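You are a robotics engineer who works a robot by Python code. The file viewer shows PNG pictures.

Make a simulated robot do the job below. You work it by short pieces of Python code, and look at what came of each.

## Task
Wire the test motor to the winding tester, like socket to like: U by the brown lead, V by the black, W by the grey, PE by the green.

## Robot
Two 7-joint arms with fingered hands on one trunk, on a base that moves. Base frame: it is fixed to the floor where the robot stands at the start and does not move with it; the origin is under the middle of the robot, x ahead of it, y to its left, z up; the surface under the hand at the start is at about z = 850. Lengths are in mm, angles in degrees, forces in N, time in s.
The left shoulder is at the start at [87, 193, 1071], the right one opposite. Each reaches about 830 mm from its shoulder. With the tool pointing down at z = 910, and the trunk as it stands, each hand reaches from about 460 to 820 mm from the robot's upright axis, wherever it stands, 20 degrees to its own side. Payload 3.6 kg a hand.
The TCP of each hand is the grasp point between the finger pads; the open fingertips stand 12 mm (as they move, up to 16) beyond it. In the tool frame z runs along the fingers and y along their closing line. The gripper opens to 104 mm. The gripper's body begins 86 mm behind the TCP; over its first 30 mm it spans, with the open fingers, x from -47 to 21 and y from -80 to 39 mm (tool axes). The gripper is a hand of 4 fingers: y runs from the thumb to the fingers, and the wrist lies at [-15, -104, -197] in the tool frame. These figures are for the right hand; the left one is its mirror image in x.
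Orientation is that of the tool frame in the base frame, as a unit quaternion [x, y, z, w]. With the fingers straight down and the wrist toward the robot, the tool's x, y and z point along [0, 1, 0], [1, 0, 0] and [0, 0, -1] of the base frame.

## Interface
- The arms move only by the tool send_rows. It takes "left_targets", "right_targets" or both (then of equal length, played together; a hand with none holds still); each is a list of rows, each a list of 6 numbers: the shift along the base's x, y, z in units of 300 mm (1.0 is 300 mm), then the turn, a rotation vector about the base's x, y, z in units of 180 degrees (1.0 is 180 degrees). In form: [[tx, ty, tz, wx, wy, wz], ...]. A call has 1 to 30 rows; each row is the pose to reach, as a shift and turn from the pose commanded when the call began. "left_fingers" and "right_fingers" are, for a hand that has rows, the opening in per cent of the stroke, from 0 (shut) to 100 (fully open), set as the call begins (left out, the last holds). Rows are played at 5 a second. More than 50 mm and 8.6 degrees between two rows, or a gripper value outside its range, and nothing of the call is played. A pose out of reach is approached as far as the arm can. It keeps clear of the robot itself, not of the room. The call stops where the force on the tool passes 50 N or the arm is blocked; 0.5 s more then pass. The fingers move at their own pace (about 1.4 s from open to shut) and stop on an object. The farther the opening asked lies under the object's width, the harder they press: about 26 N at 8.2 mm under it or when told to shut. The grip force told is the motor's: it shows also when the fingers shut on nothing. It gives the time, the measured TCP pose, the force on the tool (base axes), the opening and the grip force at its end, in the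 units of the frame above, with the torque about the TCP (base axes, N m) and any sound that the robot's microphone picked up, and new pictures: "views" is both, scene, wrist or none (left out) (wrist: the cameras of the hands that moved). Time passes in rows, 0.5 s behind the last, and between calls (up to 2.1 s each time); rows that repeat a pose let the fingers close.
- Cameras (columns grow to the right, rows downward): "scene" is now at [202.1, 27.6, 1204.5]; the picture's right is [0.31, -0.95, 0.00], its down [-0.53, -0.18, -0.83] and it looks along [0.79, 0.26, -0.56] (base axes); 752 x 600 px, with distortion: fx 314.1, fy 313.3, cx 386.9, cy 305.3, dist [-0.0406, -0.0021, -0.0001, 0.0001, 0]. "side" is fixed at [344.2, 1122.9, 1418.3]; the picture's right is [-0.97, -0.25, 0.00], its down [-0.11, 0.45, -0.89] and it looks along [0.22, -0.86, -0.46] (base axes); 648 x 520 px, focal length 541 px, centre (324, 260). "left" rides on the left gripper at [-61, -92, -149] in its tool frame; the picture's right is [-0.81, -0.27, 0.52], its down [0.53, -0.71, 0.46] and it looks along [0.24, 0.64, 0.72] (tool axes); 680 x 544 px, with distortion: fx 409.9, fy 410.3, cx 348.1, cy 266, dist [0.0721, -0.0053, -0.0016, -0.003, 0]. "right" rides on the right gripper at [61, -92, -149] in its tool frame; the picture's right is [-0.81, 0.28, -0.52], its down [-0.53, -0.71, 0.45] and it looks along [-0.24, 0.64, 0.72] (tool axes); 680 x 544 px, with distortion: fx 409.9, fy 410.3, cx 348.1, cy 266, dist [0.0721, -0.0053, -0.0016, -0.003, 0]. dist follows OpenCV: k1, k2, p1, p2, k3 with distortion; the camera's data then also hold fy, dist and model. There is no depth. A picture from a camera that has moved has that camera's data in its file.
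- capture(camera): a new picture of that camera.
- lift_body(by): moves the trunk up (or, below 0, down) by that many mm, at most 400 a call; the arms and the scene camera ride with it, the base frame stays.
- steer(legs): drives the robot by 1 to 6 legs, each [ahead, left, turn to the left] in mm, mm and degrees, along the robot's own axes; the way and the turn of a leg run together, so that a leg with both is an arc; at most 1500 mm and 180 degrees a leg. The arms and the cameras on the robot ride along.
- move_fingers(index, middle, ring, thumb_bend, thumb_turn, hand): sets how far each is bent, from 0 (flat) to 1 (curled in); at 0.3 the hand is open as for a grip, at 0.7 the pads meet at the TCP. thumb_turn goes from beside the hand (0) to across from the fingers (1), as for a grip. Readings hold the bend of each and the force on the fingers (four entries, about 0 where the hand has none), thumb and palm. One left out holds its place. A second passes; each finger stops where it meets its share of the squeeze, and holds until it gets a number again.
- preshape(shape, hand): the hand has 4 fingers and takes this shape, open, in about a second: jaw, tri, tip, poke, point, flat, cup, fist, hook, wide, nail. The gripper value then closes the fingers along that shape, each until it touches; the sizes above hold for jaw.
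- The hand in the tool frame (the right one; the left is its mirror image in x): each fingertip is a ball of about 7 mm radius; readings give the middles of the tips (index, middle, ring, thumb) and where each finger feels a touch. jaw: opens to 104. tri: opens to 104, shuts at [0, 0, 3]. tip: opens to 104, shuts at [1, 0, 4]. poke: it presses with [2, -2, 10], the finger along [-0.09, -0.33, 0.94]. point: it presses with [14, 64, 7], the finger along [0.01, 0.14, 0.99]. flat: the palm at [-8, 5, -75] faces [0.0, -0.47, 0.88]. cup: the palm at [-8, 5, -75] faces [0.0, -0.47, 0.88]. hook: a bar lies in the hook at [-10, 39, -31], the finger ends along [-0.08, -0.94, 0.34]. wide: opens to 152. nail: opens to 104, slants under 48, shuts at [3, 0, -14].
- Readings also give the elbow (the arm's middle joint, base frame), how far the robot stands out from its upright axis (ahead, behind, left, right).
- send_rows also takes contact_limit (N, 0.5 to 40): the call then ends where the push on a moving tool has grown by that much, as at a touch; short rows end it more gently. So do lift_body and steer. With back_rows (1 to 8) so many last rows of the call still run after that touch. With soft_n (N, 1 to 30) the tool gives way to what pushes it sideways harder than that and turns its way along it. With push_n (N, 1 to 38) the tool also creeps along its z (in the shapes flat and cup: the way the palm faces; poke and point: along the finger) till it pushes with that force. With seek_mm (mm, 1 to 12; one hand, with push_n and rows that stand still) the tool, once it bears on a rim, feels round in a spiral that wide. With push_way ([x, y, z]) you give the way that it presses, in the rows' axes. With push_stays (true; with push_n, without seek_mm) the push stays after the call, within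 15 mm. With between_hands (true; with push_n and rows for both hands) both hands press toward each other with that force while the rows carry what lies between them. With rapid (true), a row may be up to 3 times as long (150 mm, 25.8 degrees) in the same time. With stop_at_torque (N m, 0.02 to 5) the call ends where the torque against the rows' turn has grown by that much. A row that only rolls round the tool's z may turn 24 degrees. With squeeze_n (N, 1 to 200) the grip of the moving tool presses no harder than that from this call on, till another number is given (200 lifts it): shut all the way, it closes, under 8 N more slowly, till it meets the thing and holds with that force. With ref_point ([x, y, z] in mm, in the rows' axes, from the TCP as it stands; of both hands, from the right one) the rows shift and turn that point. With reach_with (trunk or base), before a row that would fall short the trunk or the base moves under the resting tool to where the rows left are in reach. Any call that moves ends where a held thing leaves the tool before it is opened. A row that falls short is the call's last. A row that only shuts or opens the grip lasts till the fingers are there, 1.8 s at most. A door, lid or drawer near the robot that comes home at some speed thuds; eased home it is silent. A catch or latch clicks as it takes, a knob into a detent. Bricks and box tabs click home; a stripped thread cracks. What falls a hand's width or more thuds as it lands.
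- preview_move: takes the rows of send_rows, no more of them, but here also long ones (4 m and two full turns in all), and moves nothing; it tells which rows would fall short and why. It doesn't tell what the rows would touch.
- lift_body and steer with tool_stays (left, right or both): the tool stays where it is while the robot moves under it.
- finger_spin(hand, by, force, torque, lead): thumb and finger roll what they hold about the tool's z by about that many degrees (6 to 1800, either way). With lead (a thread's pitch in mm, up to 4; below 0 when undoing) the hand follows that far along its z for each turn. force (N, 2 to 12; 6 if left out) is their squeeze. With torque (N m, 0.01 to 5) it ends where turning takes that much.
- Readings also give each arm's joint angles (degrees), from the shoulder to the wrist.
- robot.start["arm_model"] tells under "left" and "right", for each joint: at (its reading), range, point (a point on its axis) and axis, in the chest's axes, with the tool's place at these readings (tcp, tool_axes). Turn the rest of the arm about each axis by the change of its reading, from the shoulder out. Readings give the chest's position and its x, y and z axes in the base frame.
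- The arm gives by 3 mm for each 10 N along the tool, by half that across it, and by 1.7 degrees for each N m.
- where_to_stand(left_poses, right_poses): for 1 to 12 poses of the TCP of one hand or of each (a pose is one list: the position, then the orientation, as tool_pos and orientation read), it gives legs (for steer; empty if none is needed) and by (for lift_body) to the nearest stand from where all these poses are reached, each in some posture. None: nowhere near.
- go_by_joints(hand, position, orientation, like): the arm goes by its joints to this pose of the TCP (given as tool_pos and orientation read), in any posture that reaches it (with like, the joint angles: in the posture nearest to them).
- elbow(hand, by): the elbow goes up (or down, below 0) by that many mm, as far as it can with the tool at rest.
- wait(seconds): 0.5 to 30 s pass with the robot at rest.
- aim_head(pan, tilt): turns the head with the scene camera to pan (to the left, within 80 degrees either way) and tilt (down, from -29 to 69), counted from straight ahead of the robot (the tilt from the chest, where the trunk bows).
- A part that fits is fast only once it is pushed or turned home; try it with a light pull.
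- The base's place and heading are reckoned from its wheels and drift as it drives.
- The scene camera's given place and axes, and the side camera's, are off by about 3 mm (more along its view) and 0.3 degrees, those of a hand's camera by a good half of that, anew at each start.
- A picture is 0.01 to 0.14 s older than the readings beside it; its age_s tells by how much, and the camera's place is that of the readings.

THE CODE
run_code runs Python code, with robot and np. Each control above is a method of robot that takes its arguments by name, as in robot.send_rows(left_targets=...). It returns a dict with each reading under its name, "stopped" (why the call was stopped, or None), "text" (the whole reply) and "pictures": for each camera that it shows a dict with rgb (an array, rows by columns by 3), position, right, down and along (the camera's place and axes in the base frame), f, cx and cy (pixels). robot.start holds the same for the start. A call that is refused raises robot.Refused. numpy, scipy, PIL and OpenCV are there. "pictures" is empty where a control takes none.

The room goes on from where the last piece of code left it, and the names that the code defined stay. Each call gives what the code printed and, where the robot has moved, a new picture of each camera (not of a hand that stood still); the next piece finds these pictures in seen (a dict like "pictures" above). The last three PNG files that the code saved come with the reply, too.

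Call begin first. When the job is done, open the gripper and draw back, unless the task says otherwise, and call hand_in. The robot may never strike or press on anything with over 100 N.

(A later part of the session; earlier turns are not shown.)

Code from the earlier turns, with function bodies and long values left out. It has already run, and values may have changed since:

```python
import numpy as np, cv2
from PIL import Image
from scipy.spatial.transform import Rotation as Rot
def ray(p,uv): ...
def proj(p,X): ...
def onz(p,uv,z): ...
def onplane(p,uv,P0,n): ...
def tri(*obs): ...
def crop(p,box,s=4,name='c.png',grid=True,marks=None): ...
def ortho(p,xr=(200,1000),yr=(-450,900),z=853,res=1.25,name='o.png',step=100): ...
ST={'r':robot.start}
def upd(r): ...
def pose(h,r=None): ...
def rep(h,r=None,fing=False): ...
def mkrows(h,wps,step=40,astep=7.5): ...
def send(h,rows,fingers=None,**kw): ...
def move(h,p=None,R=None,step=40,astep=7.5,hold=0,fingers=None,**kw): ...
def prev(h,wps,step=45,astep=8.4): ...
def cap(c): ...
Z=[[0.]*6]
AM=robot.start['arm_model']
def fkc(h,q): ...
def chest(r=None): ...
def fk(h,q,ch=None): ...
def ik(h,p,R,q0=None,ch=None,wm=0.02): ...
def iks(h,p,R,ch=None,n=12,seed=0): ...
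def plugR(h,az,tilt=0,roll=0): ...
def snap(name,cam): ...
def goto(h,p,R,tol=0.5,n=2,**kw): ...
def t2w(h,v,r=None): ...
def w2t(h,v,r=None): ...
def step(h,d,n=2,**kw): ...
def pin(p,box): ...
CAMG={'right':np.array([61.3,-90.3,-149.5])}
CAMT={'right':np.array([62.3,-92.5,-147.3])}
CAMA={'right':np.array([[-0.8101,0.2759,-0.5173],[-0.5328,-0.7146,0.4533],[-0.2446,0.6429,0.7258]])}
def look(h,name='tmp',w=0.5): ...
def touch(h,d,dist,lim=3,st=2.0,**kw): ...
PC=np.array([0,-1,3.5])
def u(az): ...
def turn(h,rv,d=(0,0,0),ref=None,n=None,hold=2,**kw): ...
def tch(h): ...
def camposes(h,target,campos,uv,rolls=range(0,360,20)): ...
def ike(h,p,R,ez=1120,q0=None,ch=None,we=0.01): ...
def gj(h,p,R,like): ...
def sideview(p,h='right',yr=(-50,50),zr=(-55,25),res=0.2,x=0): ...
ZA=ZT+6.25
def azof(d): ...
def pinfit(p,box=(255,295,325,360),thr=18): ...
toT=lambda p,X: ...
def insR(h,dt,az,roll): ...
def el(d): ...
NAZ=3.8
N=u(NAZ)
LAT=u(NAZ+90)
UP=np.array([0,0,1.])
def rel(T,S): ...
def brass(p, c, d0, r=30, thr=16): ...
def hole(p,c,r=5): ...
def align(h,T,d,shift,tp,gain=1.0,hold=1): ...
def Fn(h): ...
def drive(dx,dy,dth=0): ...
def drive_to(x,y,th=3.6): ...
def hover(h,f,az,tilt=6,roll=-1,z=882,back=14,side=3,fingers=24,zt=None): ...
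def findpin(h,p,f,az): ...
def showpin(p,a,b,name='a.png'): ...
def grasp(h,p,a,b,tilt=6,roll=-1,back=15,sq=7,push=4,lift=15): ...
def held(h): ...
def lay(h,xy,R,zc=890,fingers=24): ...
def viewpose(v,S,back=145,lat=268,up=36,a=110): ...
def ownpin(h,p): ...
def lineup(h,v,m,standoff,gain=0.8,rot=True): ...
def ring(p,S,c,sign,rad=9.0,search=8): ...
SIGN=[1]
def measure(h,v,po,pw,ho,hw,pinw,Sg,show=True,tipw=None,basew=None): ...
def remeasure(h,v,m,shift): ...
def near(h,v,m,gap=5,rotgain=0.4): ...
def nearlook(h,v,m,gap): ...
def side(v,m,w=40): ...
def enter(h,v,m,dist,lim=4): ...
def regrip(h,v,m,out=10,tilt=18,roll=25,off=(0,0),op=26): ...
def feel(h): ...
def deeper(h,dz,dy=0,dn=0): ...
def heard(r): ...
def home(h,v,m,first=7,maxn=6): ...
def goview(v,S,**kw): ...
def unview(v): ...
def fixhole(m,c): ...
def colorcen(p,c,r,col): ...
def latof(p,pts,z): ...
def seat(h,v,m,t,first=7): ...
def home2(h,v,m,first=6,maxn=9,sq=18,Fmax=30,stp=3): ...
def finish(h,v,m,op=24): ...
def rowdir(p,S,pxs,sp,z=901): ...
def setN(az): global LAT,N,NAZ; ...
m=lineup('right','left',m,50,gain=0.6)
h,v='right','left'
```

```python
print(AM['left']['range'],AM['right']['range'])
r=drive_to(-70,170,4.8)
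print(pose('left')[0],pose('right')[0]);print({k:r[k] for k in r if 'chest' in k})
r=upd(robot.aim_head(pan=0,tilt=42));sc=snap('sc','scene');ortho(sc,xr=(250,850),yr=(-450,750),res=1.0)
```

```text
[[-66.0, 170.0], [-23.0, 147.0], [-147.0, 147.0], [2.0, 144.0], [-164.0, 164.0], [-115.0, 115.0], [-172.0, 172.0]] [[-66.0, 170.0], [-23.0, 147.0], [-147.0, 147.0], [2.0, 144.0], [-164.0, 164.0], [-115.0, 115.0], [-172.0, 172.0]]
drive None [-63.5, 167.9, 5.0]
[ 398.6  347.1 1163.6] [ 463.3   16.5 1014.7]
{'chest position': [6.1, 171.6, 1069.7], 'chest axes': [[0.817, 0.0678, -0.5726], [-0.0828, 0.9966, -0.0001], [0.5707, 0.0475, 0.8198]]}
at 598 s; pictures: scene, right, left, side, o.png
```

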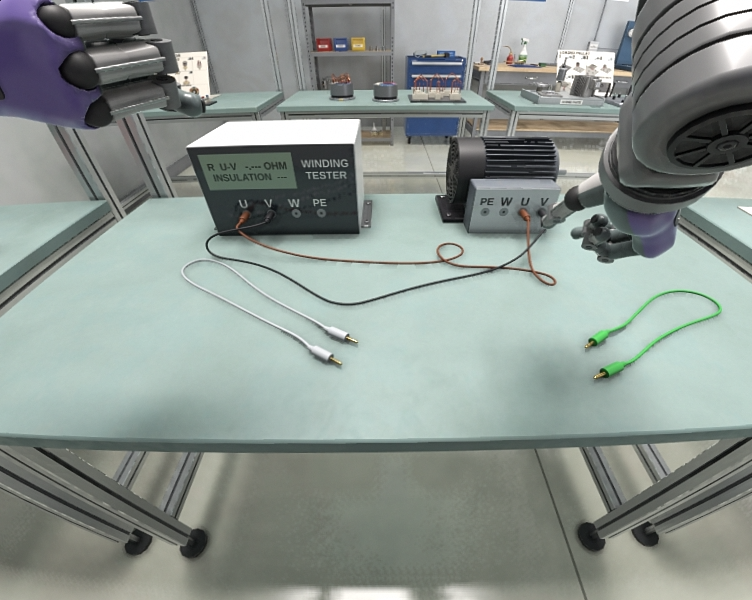

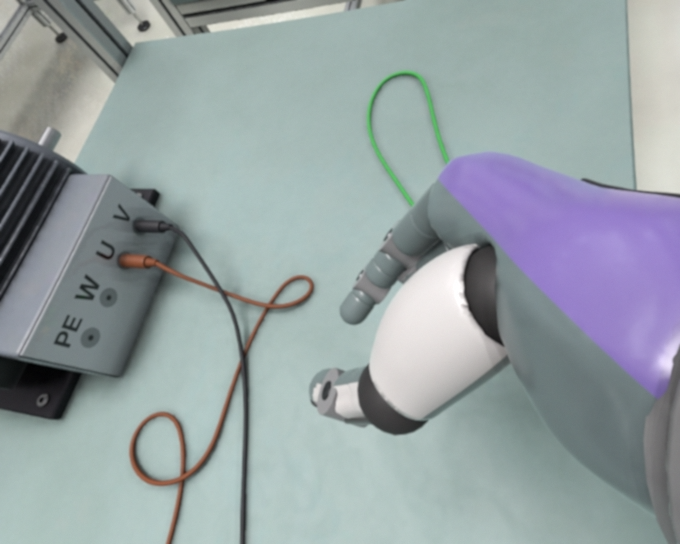

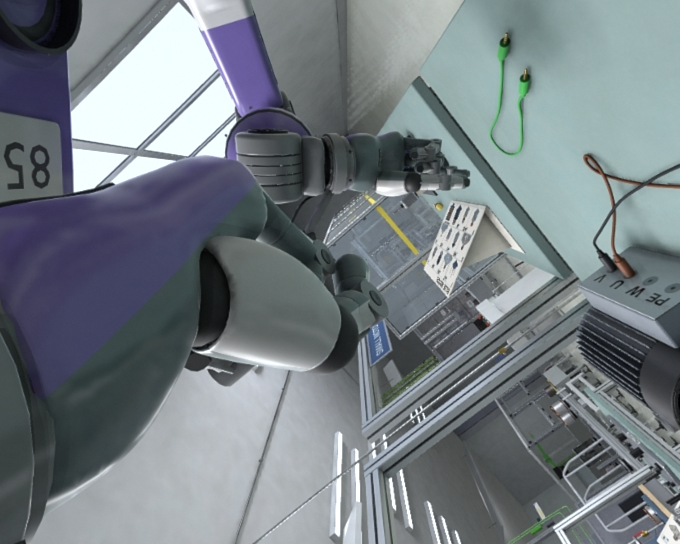

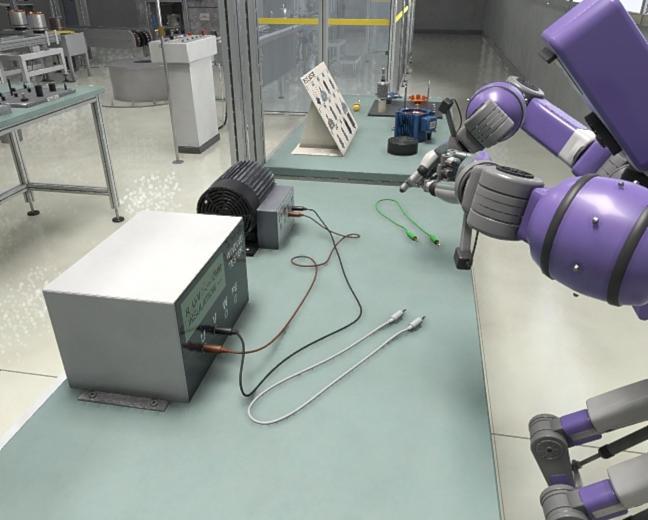

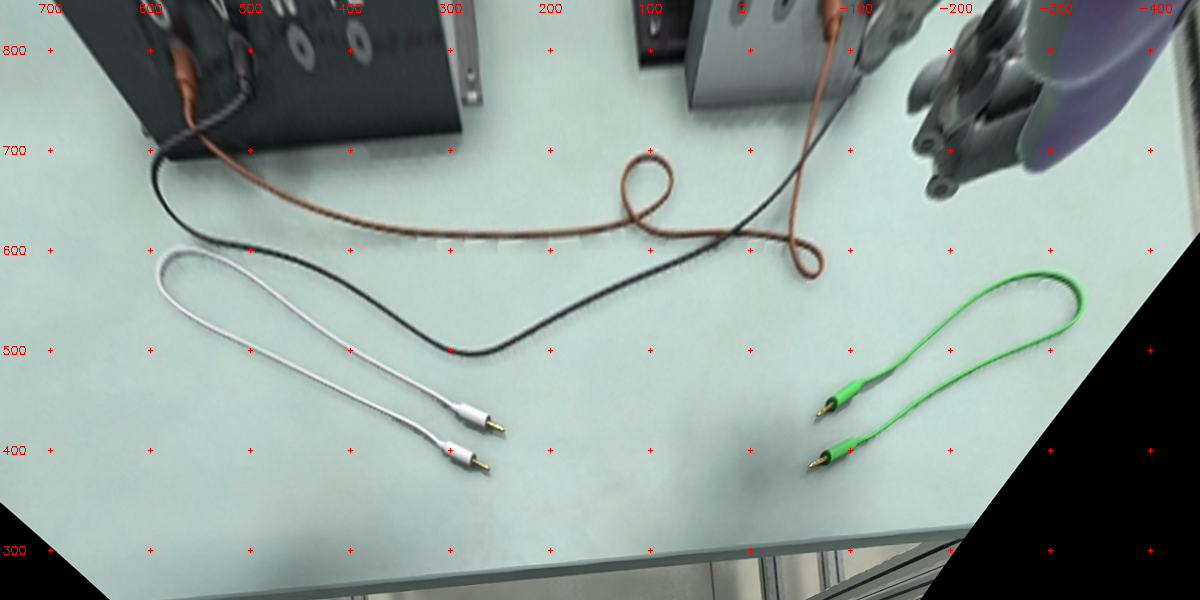

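```python
for c in [(590,541),(645,536),(195,546),(140,543)]:print(onz(sc,c,5))
print([ (k,r[k]) for k in r if 'stand' in k or 'out' in k])
print(r['text'][:1500])
qR=ST['r']['right_joint angles'];qL=ST['r']['left_joint angles']
print(fkc('right',qR)[0],fkc('left',qR)[0]);
for s in ([1,1,-1,1,-1,1,-1],[1,1,1,1,1,1,1],[1,1,-1,1,-1,-1,-1],[1,1,-1,1,-1,-1,1],[1,1,-1,1,-1,1,1]):
    p_,R_,_=fkc('left',np.array(qR)*s);print(s,p_,R_[:,2],R_[:,1])
p_,R_,_=fkc('right',qR);print(p_,R_[:,2],R_[:,1])
```

```text
[ 388.45 -433.68    5.  ]
[ 407.69 -618.74    5.  ]
[277.48 788.74   5.  ]
[262.04 968.32   5.  ]
[('stands out', [530.0, 287.0, 559.0, 483.0])]
clock: 598.4
left_tool_pos: [398.4, 346.7, 1163.7]
left_orientation: [0.662, -0.252, 0.692, 0.143]
left_ft_force: [-0.5, 0.1, -0.5]
left_ft_torque: [-0.02, 0.02, -0.01]
left_width: 0.2
left_gripper_force: 0.0
left_shape: fist
left_bend: [1.0, 1.0, 1.0, 0.85, 0.85]
left_finger forces: [0.0, 0.0, 0.1, 0.0, 0.0, 0.0]
left_fingertips: [[-5.1, -5.5, -57.7], [9.2, -6.8, -57.9], [24.4, -9.9, -61.7], [-19.9, 18.3, -20.5]]
left_joint angles: [26.7, 109.3, 23.9, 118.6, 10.8, 40.2, 5.1]
left_elbow: [26.0, 656.4, 1166.5]
right_tool_pos: [463.1, 16.1, 1014.8]
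right_orientation: [0.911, -0.022, 0.37, -0.179]
right_ft_force: [0.2, 1.1, -0.6]
right_ft_torque: [0.01, 0.0, -0.02]
right_width: 27.8
right_gripper_force: 0.1
right_shape: tip
right_bend: [0.6, 0.93, 0.95, 0.6, 1.0]
right_finger forces: [0.1, 0.0, 0.0, 0.0, 0.1, 0.0]
right_fingertips: [[0.0, 19.5, 4.1], [-9.0, -4.4, -47.3], [-25.4, -6.6, -54.9], [0.7, -21.1, 2.7]]
right_joint angles: [153.7, 51.2, -97.3, 131.1, -107.2, 104.1, 5.3]
right_elbow: [246.5, -225.2, 1160.9]
trunk travel left (down, up): [-286.0, 250.0]
robot x, y, heading: [-63.5, 167.7, 4.9]
stands out: [530.0, 287.0, 559.0, 483.0]
chest position: [5.9, 171.2, 1069.7]
chest axes: [[0.8171, 0.0679, -0.5725], [-0.0828, 0.9966, 0.0], [0.5705, 0.0474, 0.8199]]
head pan, tilt: [-0.1, 42.0]
stops so far: 1
[ 394.89 -192.19  208.56] [394.82 192.25 208.63]
[1, 1, -1, 1, -1, 1, -1] [ 210.66  508.32 -180.12] [ 0.69  0.24 -0.69] [0.7  0.05 0.72]
[1, 1, 1, 1, 1, 1, 1] [394.82 192.25 208.63] [ 0.96 -0.25 -0.14] [ 0.21  0.94 -0.27]
[1, 1, -1, 1, -1, -1, -1] [-152.53  418.04   38.02] [-0.31 -0.05  0.95] [-0.91 -0.27 -0.31]
[1, 1, -1, 1, -1, -1, 1] [-152.66  411.42   35.52] [-0.28 -0.16  0.95] [-0.94 -0.13 -0.3 ]
[1, 1, -1, 1, -1, 1, 1] [ 212.44  501.93 -177.63] [ 0.71  0.13 -0.69] [0.66 0.2  0.72]
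[ 394.89 -192.19  208.56] [ 0.96  0.25 -0.14] [ 0.21 -0.94 -0.27]
at 598 s; pictures: none, as the robot has not moved
```

```python
X,Y,H=ST['r']['robot x, y, heading']
def rb(a,l,z):
    X,Y,H=ST['r']['robot x, y, heading'];p=np.array([X,Y,0])+a*u(H)+l*u(H+90);p[2]=z;return p
q=np.array([139,30,-98,79,-88,95,-40.])
pa,Ra=rb(560,100,908),plugR('left',H,7,28)
pb,Rb=np.array([432,278,930.]),plugR('left',-115,7,0)
for s in np.linspace(0,1,7):
    p_=pa+(pb-pa)*s;R_=Rot.from_rotvec((Rb*Ra.inv()).as_rotvec()*s)*Ra
    q,e,mg=ike('left',p_,R_,q0=q);print(np.round(q),round(e,1),round(mg,1),fk('left',q)[2][3])
qpick=q
# right viewer rest pose
qv=np.array([27,109,24,119,11,40,5.]);p_,R_,_=fk('right',qv);print(p_)
prest=p_+130*u(H-90);q2,e,mg=ike('right',prest,Rot.from_matrix(R_),q0=qv);print(q2,e,mg,fk('right',q2)[2][3]);Rrest=Rot.from_matrix(R_)
```

```text
[ 142.   33. -102.   95.  -85.   92.  -26.] 0.0 22.8 [ 259.93  531.41 1135.9 ]
[141.  36. -99. 102. -93.  91. -40.] 0.0 24.4 [ 252.42  544.99 1129.43]
[ 139.   39.  -95.  109. -100.   88.  -56.] 0.0 26.9 [ 243.93  559.62 1118.94]
[ 137.   43.  -92.  114. -105.   83.  -73.] 0.0 30.2 [ 233.56  573.87 1110.56]
[ 136.   46.  -91.  117. -107.   77.  -91.] 0.0 26.6 [ 222.43  586.89 1103.52]
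[ 135.   49.  -90.  119. -106.   69. -111.] 0.0 24.8 [ 212.    597.36 1099.32]
[ 135.   51.  -90.  119. -100.   62. -134.] 0.0 24.6 [ 204.29  604.07 1098.61]
[ 419.53   64.6  1166.53]
[ 49.07 100.09   2.49 101.17   0.19  64.84  11.11] 0.0003043117753905748 42.82964713382293 [  78.09 -324.11 1119.63]
at 598 s; pictures: none, as the robot has not moved
```

```python
r=turn('right',[0,0,0],[0,-80,90],hold=0);rep('right')
r=gj('right',prest,Rrest,q2);rep('right');print(r['right_elbow'])
r=upd(robot.preshape(shape='fist',hand='right'))
q3,e,mg=ike('left',np.array([432,300,1010.]),Rb,q0=qpick);print(q3,e,mg)
r=gj('left',[432,300,1010.],Rb,q3);rep('left');print(r['left_elbow'])
r=upd(robot.preshape(shape='tip',hand='left'));r=send('left',Z*8,fingers=24);rep('left',fing=True)
pl=look('left')
tips=pl['tp']+pl['tR'].apply(pl['tips'][[0,3]])
crop(pl,(290,270,420,430),6,'a.png',marks=list(proj(pl,tips)))
print(proj(pl,tips))
```

```text
right t 599.9 stop None pos [ 463.   -62.8 1103.4] F [-0.7, 0.3, -0.8] T [-0.01, -0.02, 0.0] w 27.8 g 0.0 q [160.0, 63.0, -88.0, 123.0, -102.0, 109.0, -17.0]
right t 604.1 stop None pos [ 430.9  -65.  1166.3] F [-0.3, -0.3, 0.0] T [0.05, -0.03, -0.04] w 27.8 g 0.0 q [46.0, 116.0, -10.0, 101.0, 21.0, 68.0, -8.0]
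[62.5, -300.4, 1197.1]
[ 135.26   50.5   -74.51  113.69  -90.98   74.92 -141.22] 0.006142927621709771 30.31398674472689
left t 609.4 stop None pos [ 433.3  300.1 1010.4] F [0.0, -0.2, -0.3] T [0.0, 0.0, 0.01] w 0.2 g 0.0 q [130.0, 50.0, -70.0, 114.0, -93.0, 77.0, -142.0]
[207.2, 602.9, 1095.2]
left t 613.5 stop None pos [ 432.9  300.1 1010.4] F [0.5, 0.8, 0.7] T [-0.01, 0.02, -0.02] w 24.2 g 0.1 q [130.0, 50.0, -70.0, 114.0, -93.0, 77.0, -141.0]
   tips [[0.4, 19.1, 4.1], [9.0, -4.3, -47.3], [25.3, -6.8, -55.3], [-0.5, -19.8, 2.8]] ff [0.1, 0.0, 0.0, 0.1, 0.0, 0.0] bend [0.61, 0.93, 0.95, 0.62, 1.0]
[[342.84 315.36]
 [368.08 388.03]]
at 614 s; pictures: scene, right, left, side, a.png
```

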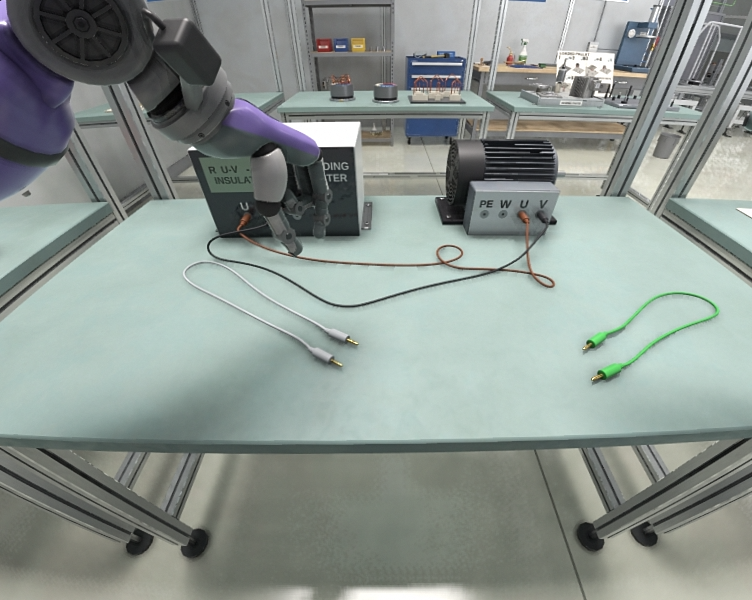

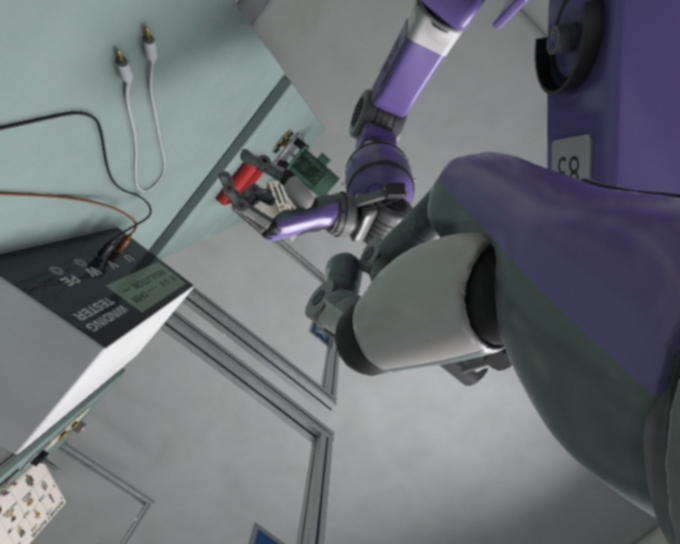

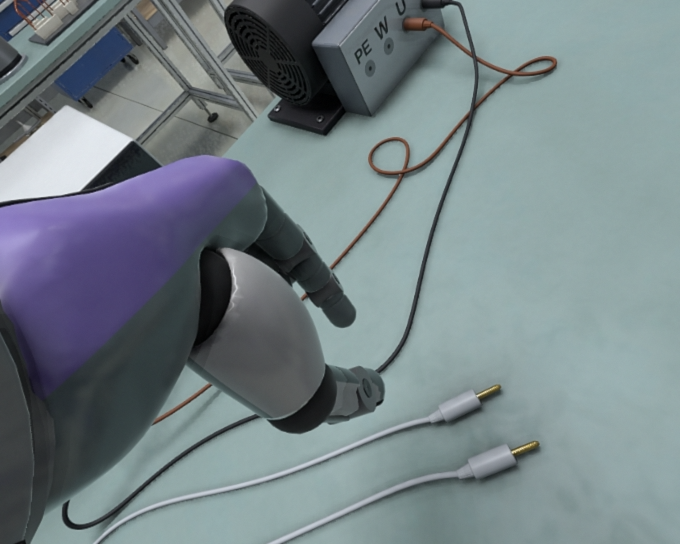

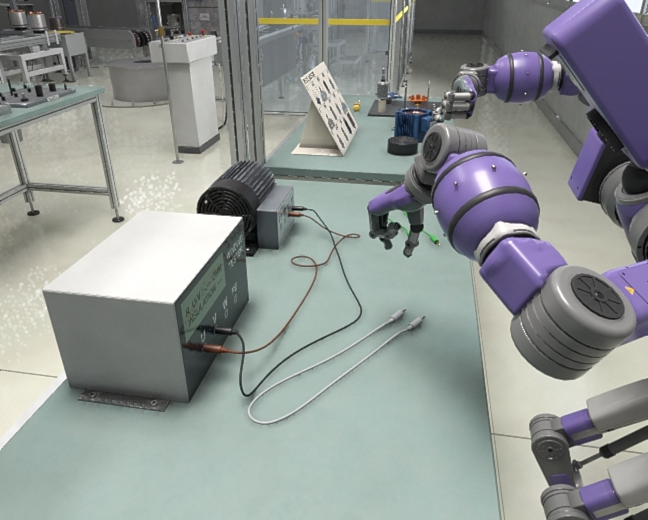

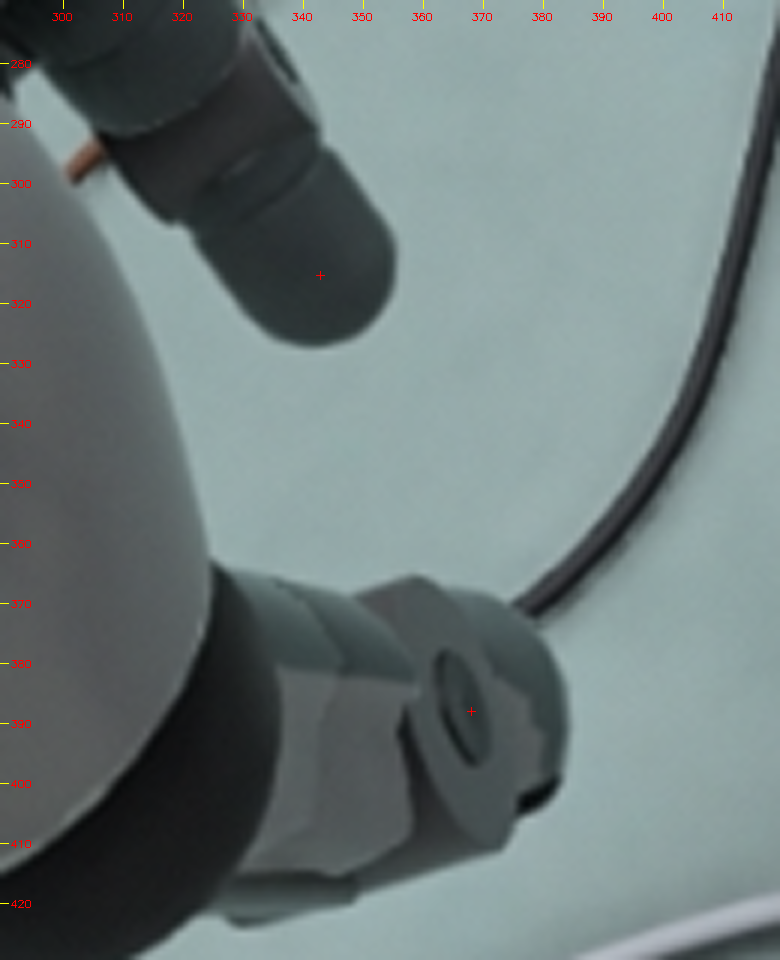

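```python
def projT(h,camT,X):
    p=dict(pl);p['position']=camT;p['right'],p['down'],p['along']=CAMA[h];return proj(p,X)
tipT=np.array([0.3,19.1,4.0]);c0=projT('left',CAMG['left'],tipT);print(c0)
dist=(tipT-CAMG['left'])@CAMA['left'][2];dpx=np.array([339.8,312.6])-c0
CAMT['left']=CAMG['left']-(dpx[0]*CAMA['left'][0]+dpx[1]*CAMA['left'][1])*dist/410;print(CAMT['left'],projT('left',CAMT['left'],tipT))
h,v='left','right'
pl=look('left')
for c in [(489,392),(525,449)]:
    a,b=brass(pl,c,[1,-0.4],r=22);t=onz(pl,a,ZA);f=onz(pl,b,ZA);print(t,f,azof(t-f),np.linalg.norm(t-f))
a,b=brass(pl,(489,392),[1,-0.4],r=22);t=onz(pl,a,ZA);f=onz(pl,b,ZA);az=azof(t-f)
p=hover(h,f,az,tilt=7,roll=0,zt=930)
a,b=findpin(h,p,f,az);showpin(p,a,b);t=onz(p,a,ZA);f=onz(p,b,ZA);print(t,f,azof(t-f),np.linalg.norm(t-f))
```

```text
[344.23 315.66]
[ -62.85  -93.43 -147.13] [339.8 312.6]
[415.78 250.08 856.75] [422.61 265.51 856.75] -113.87646248849748 16.872426545793914
[377.82 264.75 856.75] [385.48 280.16 856.75] -116.43181230656153 17.210244790681887
left t 616.3 stop None pos [425.4 277.2 880.9] F [-0.5, -0.2, -0.7] T [0.01, 0.02, 0.0] w 24.2 g 0.1 q [116.0, 51.0, -78.0, 122.0, -112.0, 66.0, -132.0]
[414.3  249.86 856.75] [421.36 265.83 856.75] -113.84331151531148 17.45908767914326
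at 617 s; pictures: scene, left, side, a.png
```

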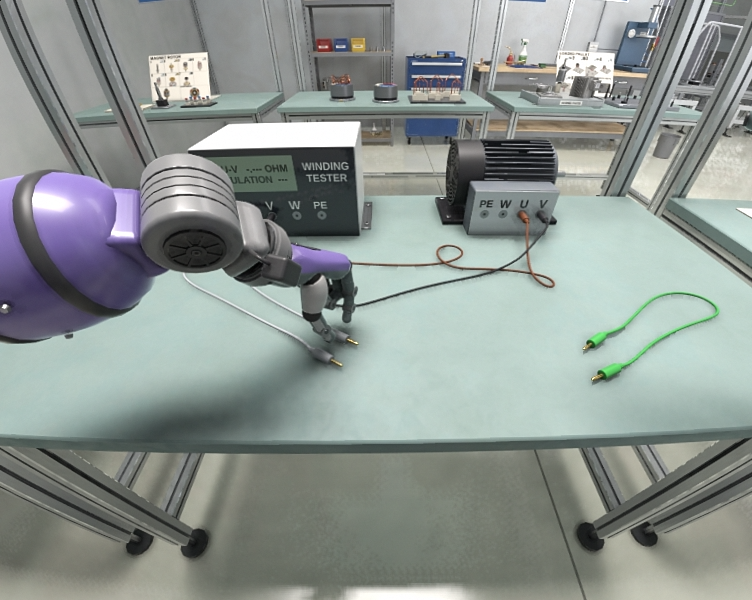

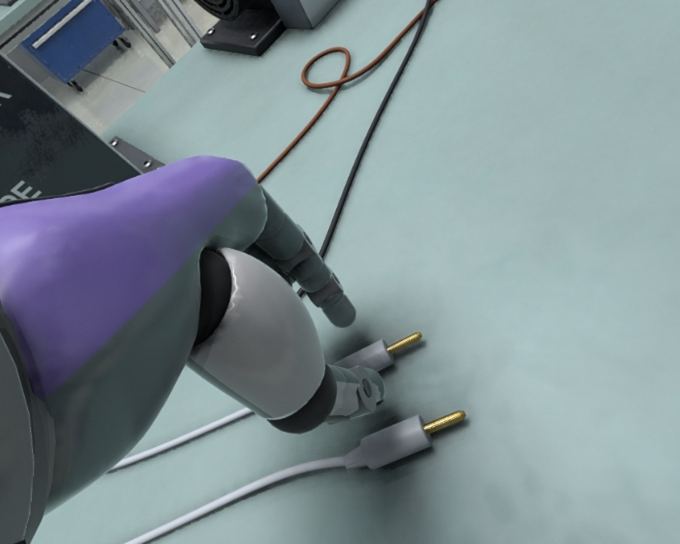

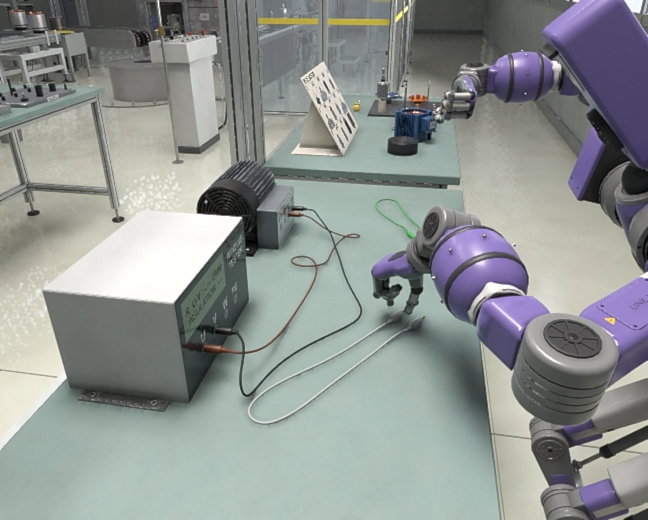

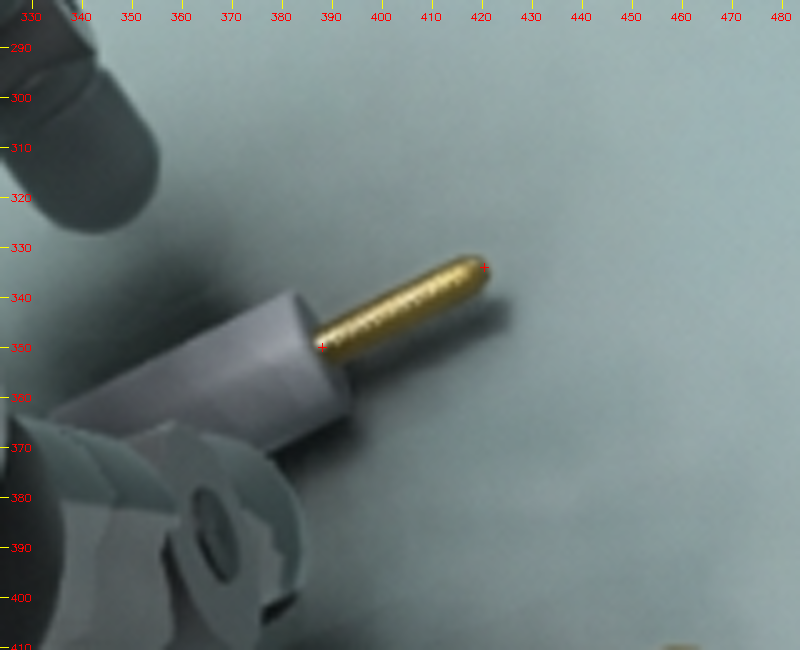

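```python
p=grasp(h,p,a,b,roll=0,tilt=7)
a,b=ownpin(h,p);showpin(p,a,b);print(a,b,held(h),ST['r']['left_elbow'])
```

```text
plug [414.3  249.86 856.75] [421.36 265.83 856.75] -113.8 17.5
corr [2.95 3.23 0.  ] [ 0.37 -0.    0.1 ]
left t 620.5 stop stopped in row 9 (left hand): the force on the tool changed by as much as was asked; the commanded pose now lies on the row's line, as far along as the tool got pos [428.8 282.8 861.8] F [0.8, -0.1, -0.7] T [0.02, 0.0, -0.01] w 24.3 g 0.0 q [114.0, 51.0, -79.0, 122.0, -115.0, 64.0, -133.0]
[None, None, None, [6.2, -21.7, 10.9]]
left t 624.9 stop None pos [428.8 282.9 861.4] F [1.1, 0.7, 5.0] T [0.02, 0.05, -0.03] w 9.7 g 6.8 q [114.0, 51.0, -79.0, 122.0, -115.0, 64.0, -133.0]
[[-1.4, 6.1, 3.9], None, None, [0.8, -7.3, 5.6]] [6.7, 0.0, 0.0, 0.1, 8.6, 0.1]
None
left t 626.2 stop None pos [428.5 282.2 874.1] F [0.0, -0.3, 0.3] T [0.03, 0.0, 0.0] w 9.8 g 6.2 q [116.0, 51.0, -78.0, 122.0, -113.0, 66.0, -133.0]
   tips [[-1.5, 12.6, 4.7], [9.3, -2.7, -59.6], [25.1, -5.3, -64.4], [0.0, -10.8, 2.7]] ff [5.8, 0.0, 0.0, 0.1, 5.8, 0.0] bend [0.66, 1.0, 1.0, 0.67, 1.0]
[[-1.3, 7.3, 4.6], None, None, [0.8, -4.6, 4.5]]
[421.15 312.44] [385.52 329.75] True [200.3, 604.5, 1036.4]
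at 626 s; pictures: scene, left, side, a.png
```

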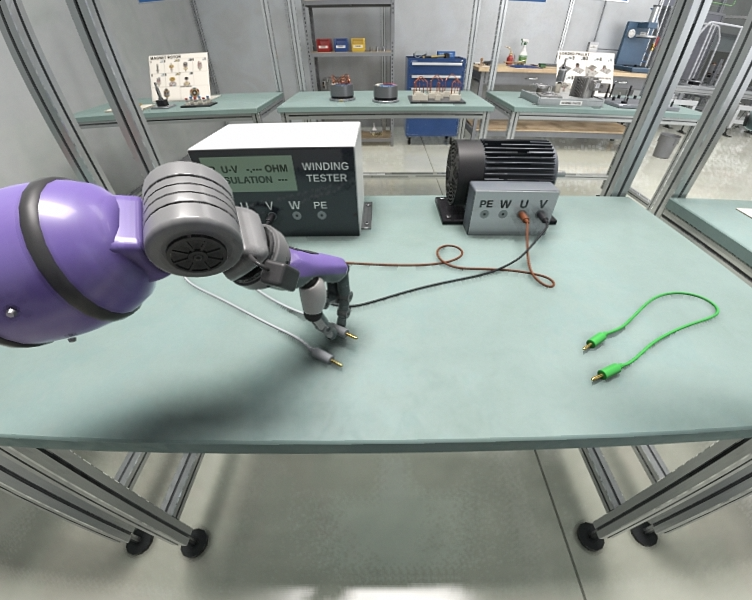

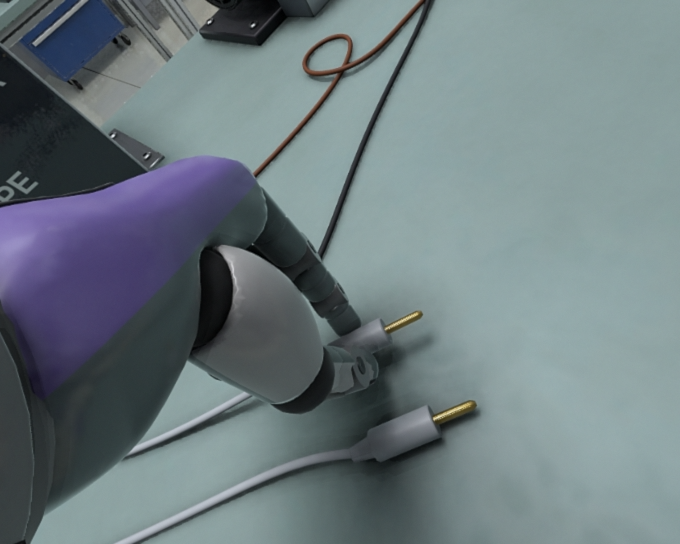

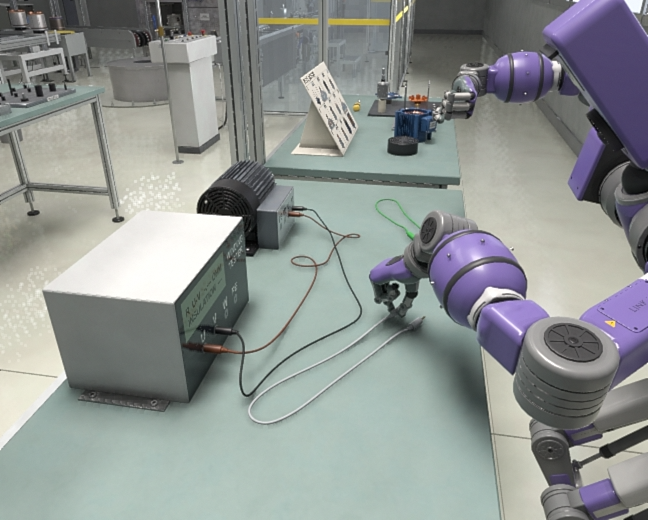

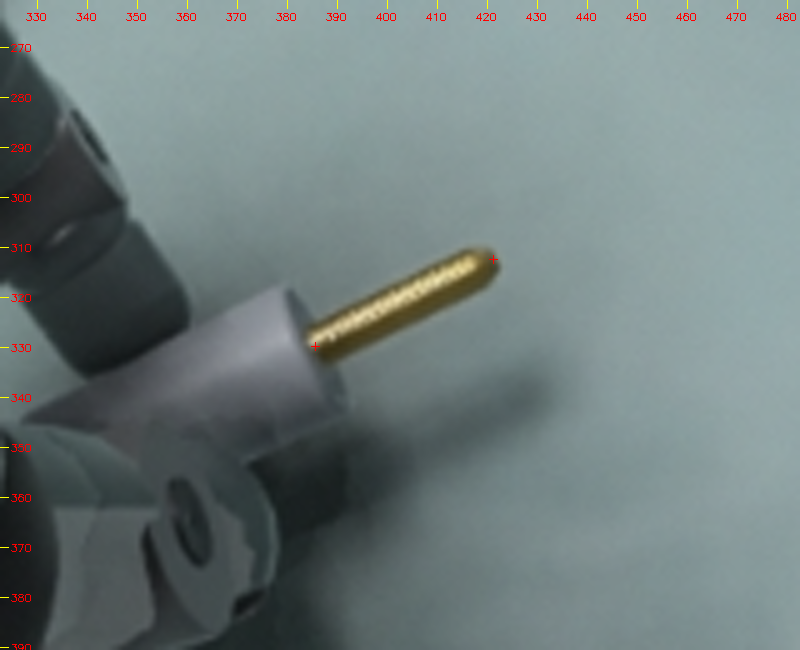

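```python
r=move(h,[435,290,960],None,step=18);print(held(h),tch(h))
r=move(h,[445,300,985],plugR(h,-50,7,10),step=15,astep=5,hold=1);rep(h);print(held(h),tch(h),r['left_elbow'])
assert held(h)
r=drive_to(70,268,4.9);print(held(h),tch(h))
r=move(h,rb(520,120,960),plugR(h,5,7,22),step=15,astep=5,hold=1);rep(h);print(held(h),tch(h),r['left_elbow'])
p=look(h)
```

```text
True [[-1.0, 7.0, 4.8], None, None, [-1.7, -4.5, 5.2]]
left t 630.9 stop None pos [446.1 300.  983.3] F [-0.1, -0.6, -0.2] T [-0.02, -0.01, 0.02] w 10.1 g 6.8 q [140.0, 36.0, -84.0, 110.0, -102.0, 103.0, -71.0]
True [[-1.9, 7.6, 5.2], None, None, [-0.9, -4.8, 4.8]] [250.8, 548.0, 1140.3]
drive None [64.1, 264.1, 5.0]
True [[-0.8, 6.7, 5.0], None, None, [0.1, -5.0, 4.3]]
left t 635.5 stop None pos [572.2 429.7 960.5] F [0.4, 0.1, 0.4] T [0.01, 0.03, -0.01] w 10.1 g 6.9 q [145.0, 35.0, -96.0, 103.0, -84.0, 104.0, -21.0]
True [[-1.1, 6.5, 5.3], None, None, [0.1, -4.7, 4.9]] [377.6, 642.0, 1158.9]
at 636 s; pictures: scene, right, left, side
```

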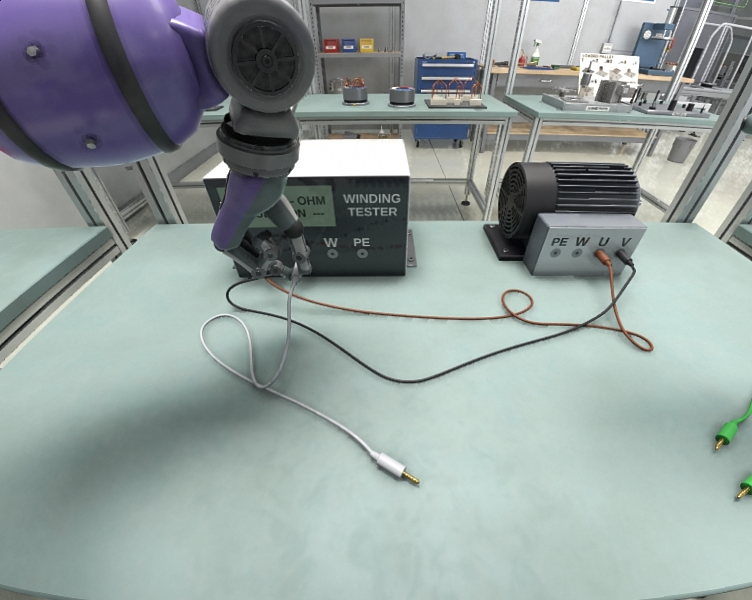

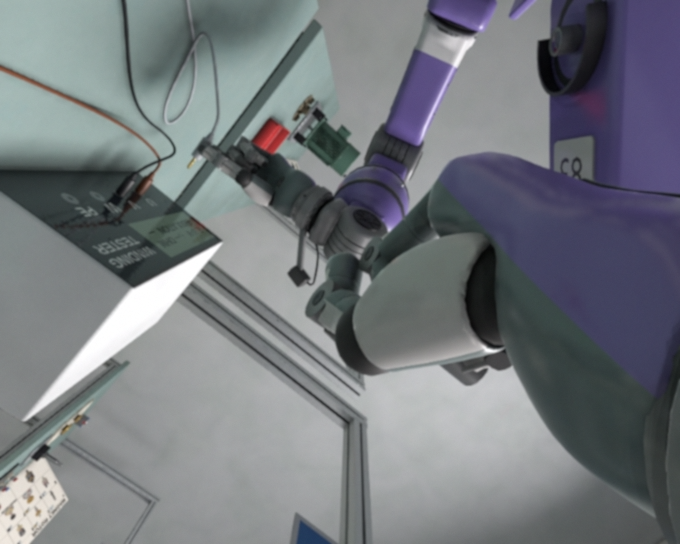

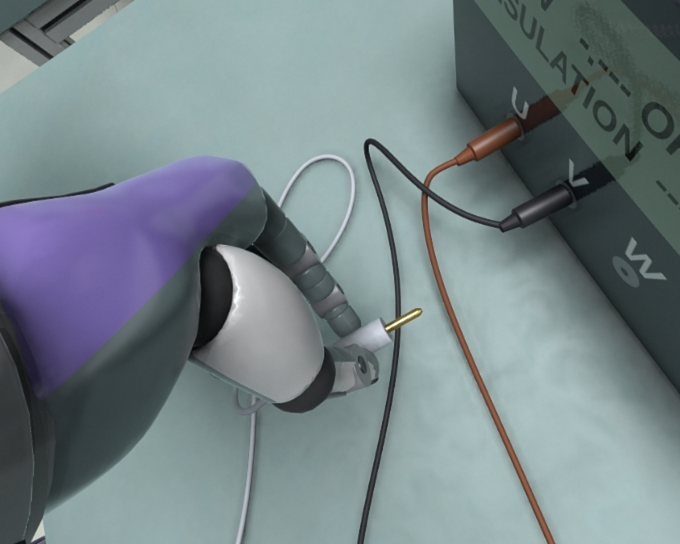

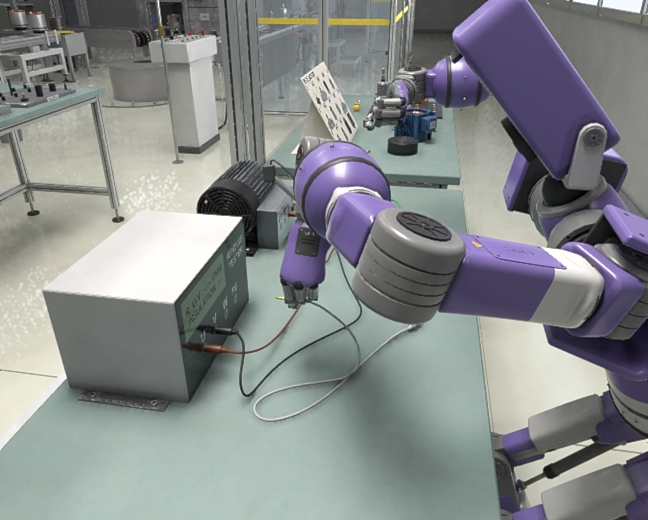

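```python
sc=snap('sc','scene')
S,e=tri((p,(627,272)),(sc,(333,254)));print(S,e,onz(p,(627,272),901.5))
for roll in (6,10,14):
  for lat in (0,50,100):
    out=[]
    for tilt,bk in ((7,103),(7,25),(45,35)):
        q,e,mg=ike(h,S-bk*N+lat*LAT+7*UP,plugR(h,NAZ,tilt,roll));out.append((np.round(q).astype(int).tolist(),round(e,1),round(mg),int(fk(h,q)[2][3][2])))
    print(roll,lat,out)
for lat in (0,50,100):
    pv,Rv=viewpose('right',S+lat*LAT,back=145,lat=288,up=70,a=95);q,e,mg=ike('right',pv,Rv,ez=900);print(pv,np.round(q),round(e,1),round(mg),fk('right',q)[2][3])
```

```text
[707.37 416.08 898.75] [3.59 3.59] [705.15 419.3  901.5 ]
6 0 [([149, 16, -116, 91, -83, 99, -20], np.float64(0.0), 16, 1183), ([144, 9, -116, 67, -87, 98, -36], np.float64(0.0), 17, 1158), ([144, 16, -118, 102, -117, 96, 13], np.float64(0.0), 19, 1157)]
6 50 [([149, 25, -116, 96, -87, 100, -23], np.float64(0.0), 15, 1179), ([144, 17, -116, 72, -90, 98, -37], np.float64(0.0), 17, 1158), ([143, 26, -117, 107, -122, 96, 9], np.float64(0.0), 19, 1148)]
6 100 [([149, 33, -116, 100, -91, 100, -27], np.float64(0.0), 15, 1170), ([144, 24, -115, 76, -94, 98, -40], np.float64(0.0), 17, 1154), ([142, 35, -116, 111, -127, 96, 4], np.float64(0.0), 19, 1134)]
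10 0 [([148, 19, -113, 93, -84, 98, -20], np.float64(0.0), 17, 1178), ([143, 11, -114, 68, -86, 97, -36], np.float64(0.0), 18, 1156), ([143, 19, -116, 103, -117, 95, 13], np.float64(0.0), 20, 1152)]
10 50 [([148, 28, -113, 97, -87, 98, -23], np.float64(0.0), 17, 1172), ([144, 19, -113, 74, -90, 97, -38], np.float64(0.0), 18, 1155), ([142, 29, -115, 108, -122, 95, 10], np.float64(0.0), 20, 1142)]
10 100 [([148, 36, -113, 100, -91, 99, -28], np.float64(0.0), 16, 1163), ([143, 27, -113, 77, -93, 97, -41], np.float64(0.0), 18, 1150), ([140, 38, -113, 111, -127, 94, 4], np.float64(0.0), 21, 1128)]
14 0 [([147, 22, -111, 94, -84, 97, -20], np.float64(0.0), 18, 1171), ([143, 14, -112, 70, -86, 95, -36], np.float64(0.0), 20, 1153), ([142, 22, -113, 104, -118, 94, 14], np.float64(0.0), 21, 1146)]
14 50 [([147, 31, -111, 98, -88, 97, -24], np.float64(0.0), 18, 1164), ([143, 22, -111, 75, -89, 95, -38], np.float64(0.0), 20, 1150), ([141, 31, -112, 109, -123, 93, 10], np.float64(0.0), 22, 1135)]
14 100 [([147, 39, -110, 101, -91, 98, -29], np.float64(0.0), 17, 1155), ([142, 29, -110, 77, -93, 95, -42], np.float64(0.0), 20, 1145), ([139, 40, -110, 112, -127, 92, 4], np.float64(0.0), 23, 1121)]
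[ 633.98  286.61 1025.14] [-32. 126.  55. 113.  46.  26. -50.] 0.0 21 [ 384.52 -138.76 1133.89]
[ 629.44  336.4  1025.14] [-38. 132.  63. 113.  56.  19. -61.] 0.0 15 [ 410.72 -112.86 1124.64]
[ 624.91  386.2  1025.14] [-43. 139.  71. 112.  72.  13. -76.] 0.0 8 [ 435.64  -81.63 1110.55]
at 636 s; pictures: none, as the robot has not moved
```

```python
S=np.array([706,418.5,901.5]);SIGN[0]=1
r=move(h,S-103*N+[0,0,7],plugR(h,NAZ,7,9),step=12,astep=4,hold=1);rep(h);print(held(h),tch(h),r['left_elbow'])
goview('right',S,back=145,lat=300,up=70,a=95)
pw=look(v);po=look(h,w=0)
T0=po['tp']+po['tR'].apply(PC)+24*N
print(proj(pw,S),proj(pw,T0),proj(po,S))
c=proj(pw,S-35*N);A=crop(pw,(c[0]-75,c[1]-75,c[0]+75,c[1]+75),5,None,marks=[proj(pw,S),proj(pw,T0)])
c=proj(po,S-35*N);B=crop(po,(c[0]-110,c[1]-75,c[0]+110,c[1]+75),5,None,marks=[proj(po,S)])
Image.fromarray(np.hstack([A,B])).save('a.png')
```

```text
left t 637.8 stop None pos [603.1 407.9 909.6] F [0.1, -1.0, -1.1] T [-0.02, 0.0, -0.01] w 9.4 g 6.9 q [145.0, 20.0, -108.0, 93.0, -87.0, 102.0, -19.0]
True [[-0.8, 7.3, 5.8], None, None, [-0.5, -4.2, 5.2]] [413.9, 570.2, 1168.2]
right t 641.0 stop None pos [ 630.3  275.4 1028. ] F [-0.4, -0.3, -0.2] T [-0.02, 0.0, -0.02] w 0.0 g 0.1 q [-22.0, 128.0, 43.0, 113.0, 54.0, 33.0, -56.0]
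[375.7, -129.2, 1161.5]
[132.02 236.21] [205.07 156.97] [570.33 234.7 ]
at 642 s; pictures: scene, right, left, side, a.png
```

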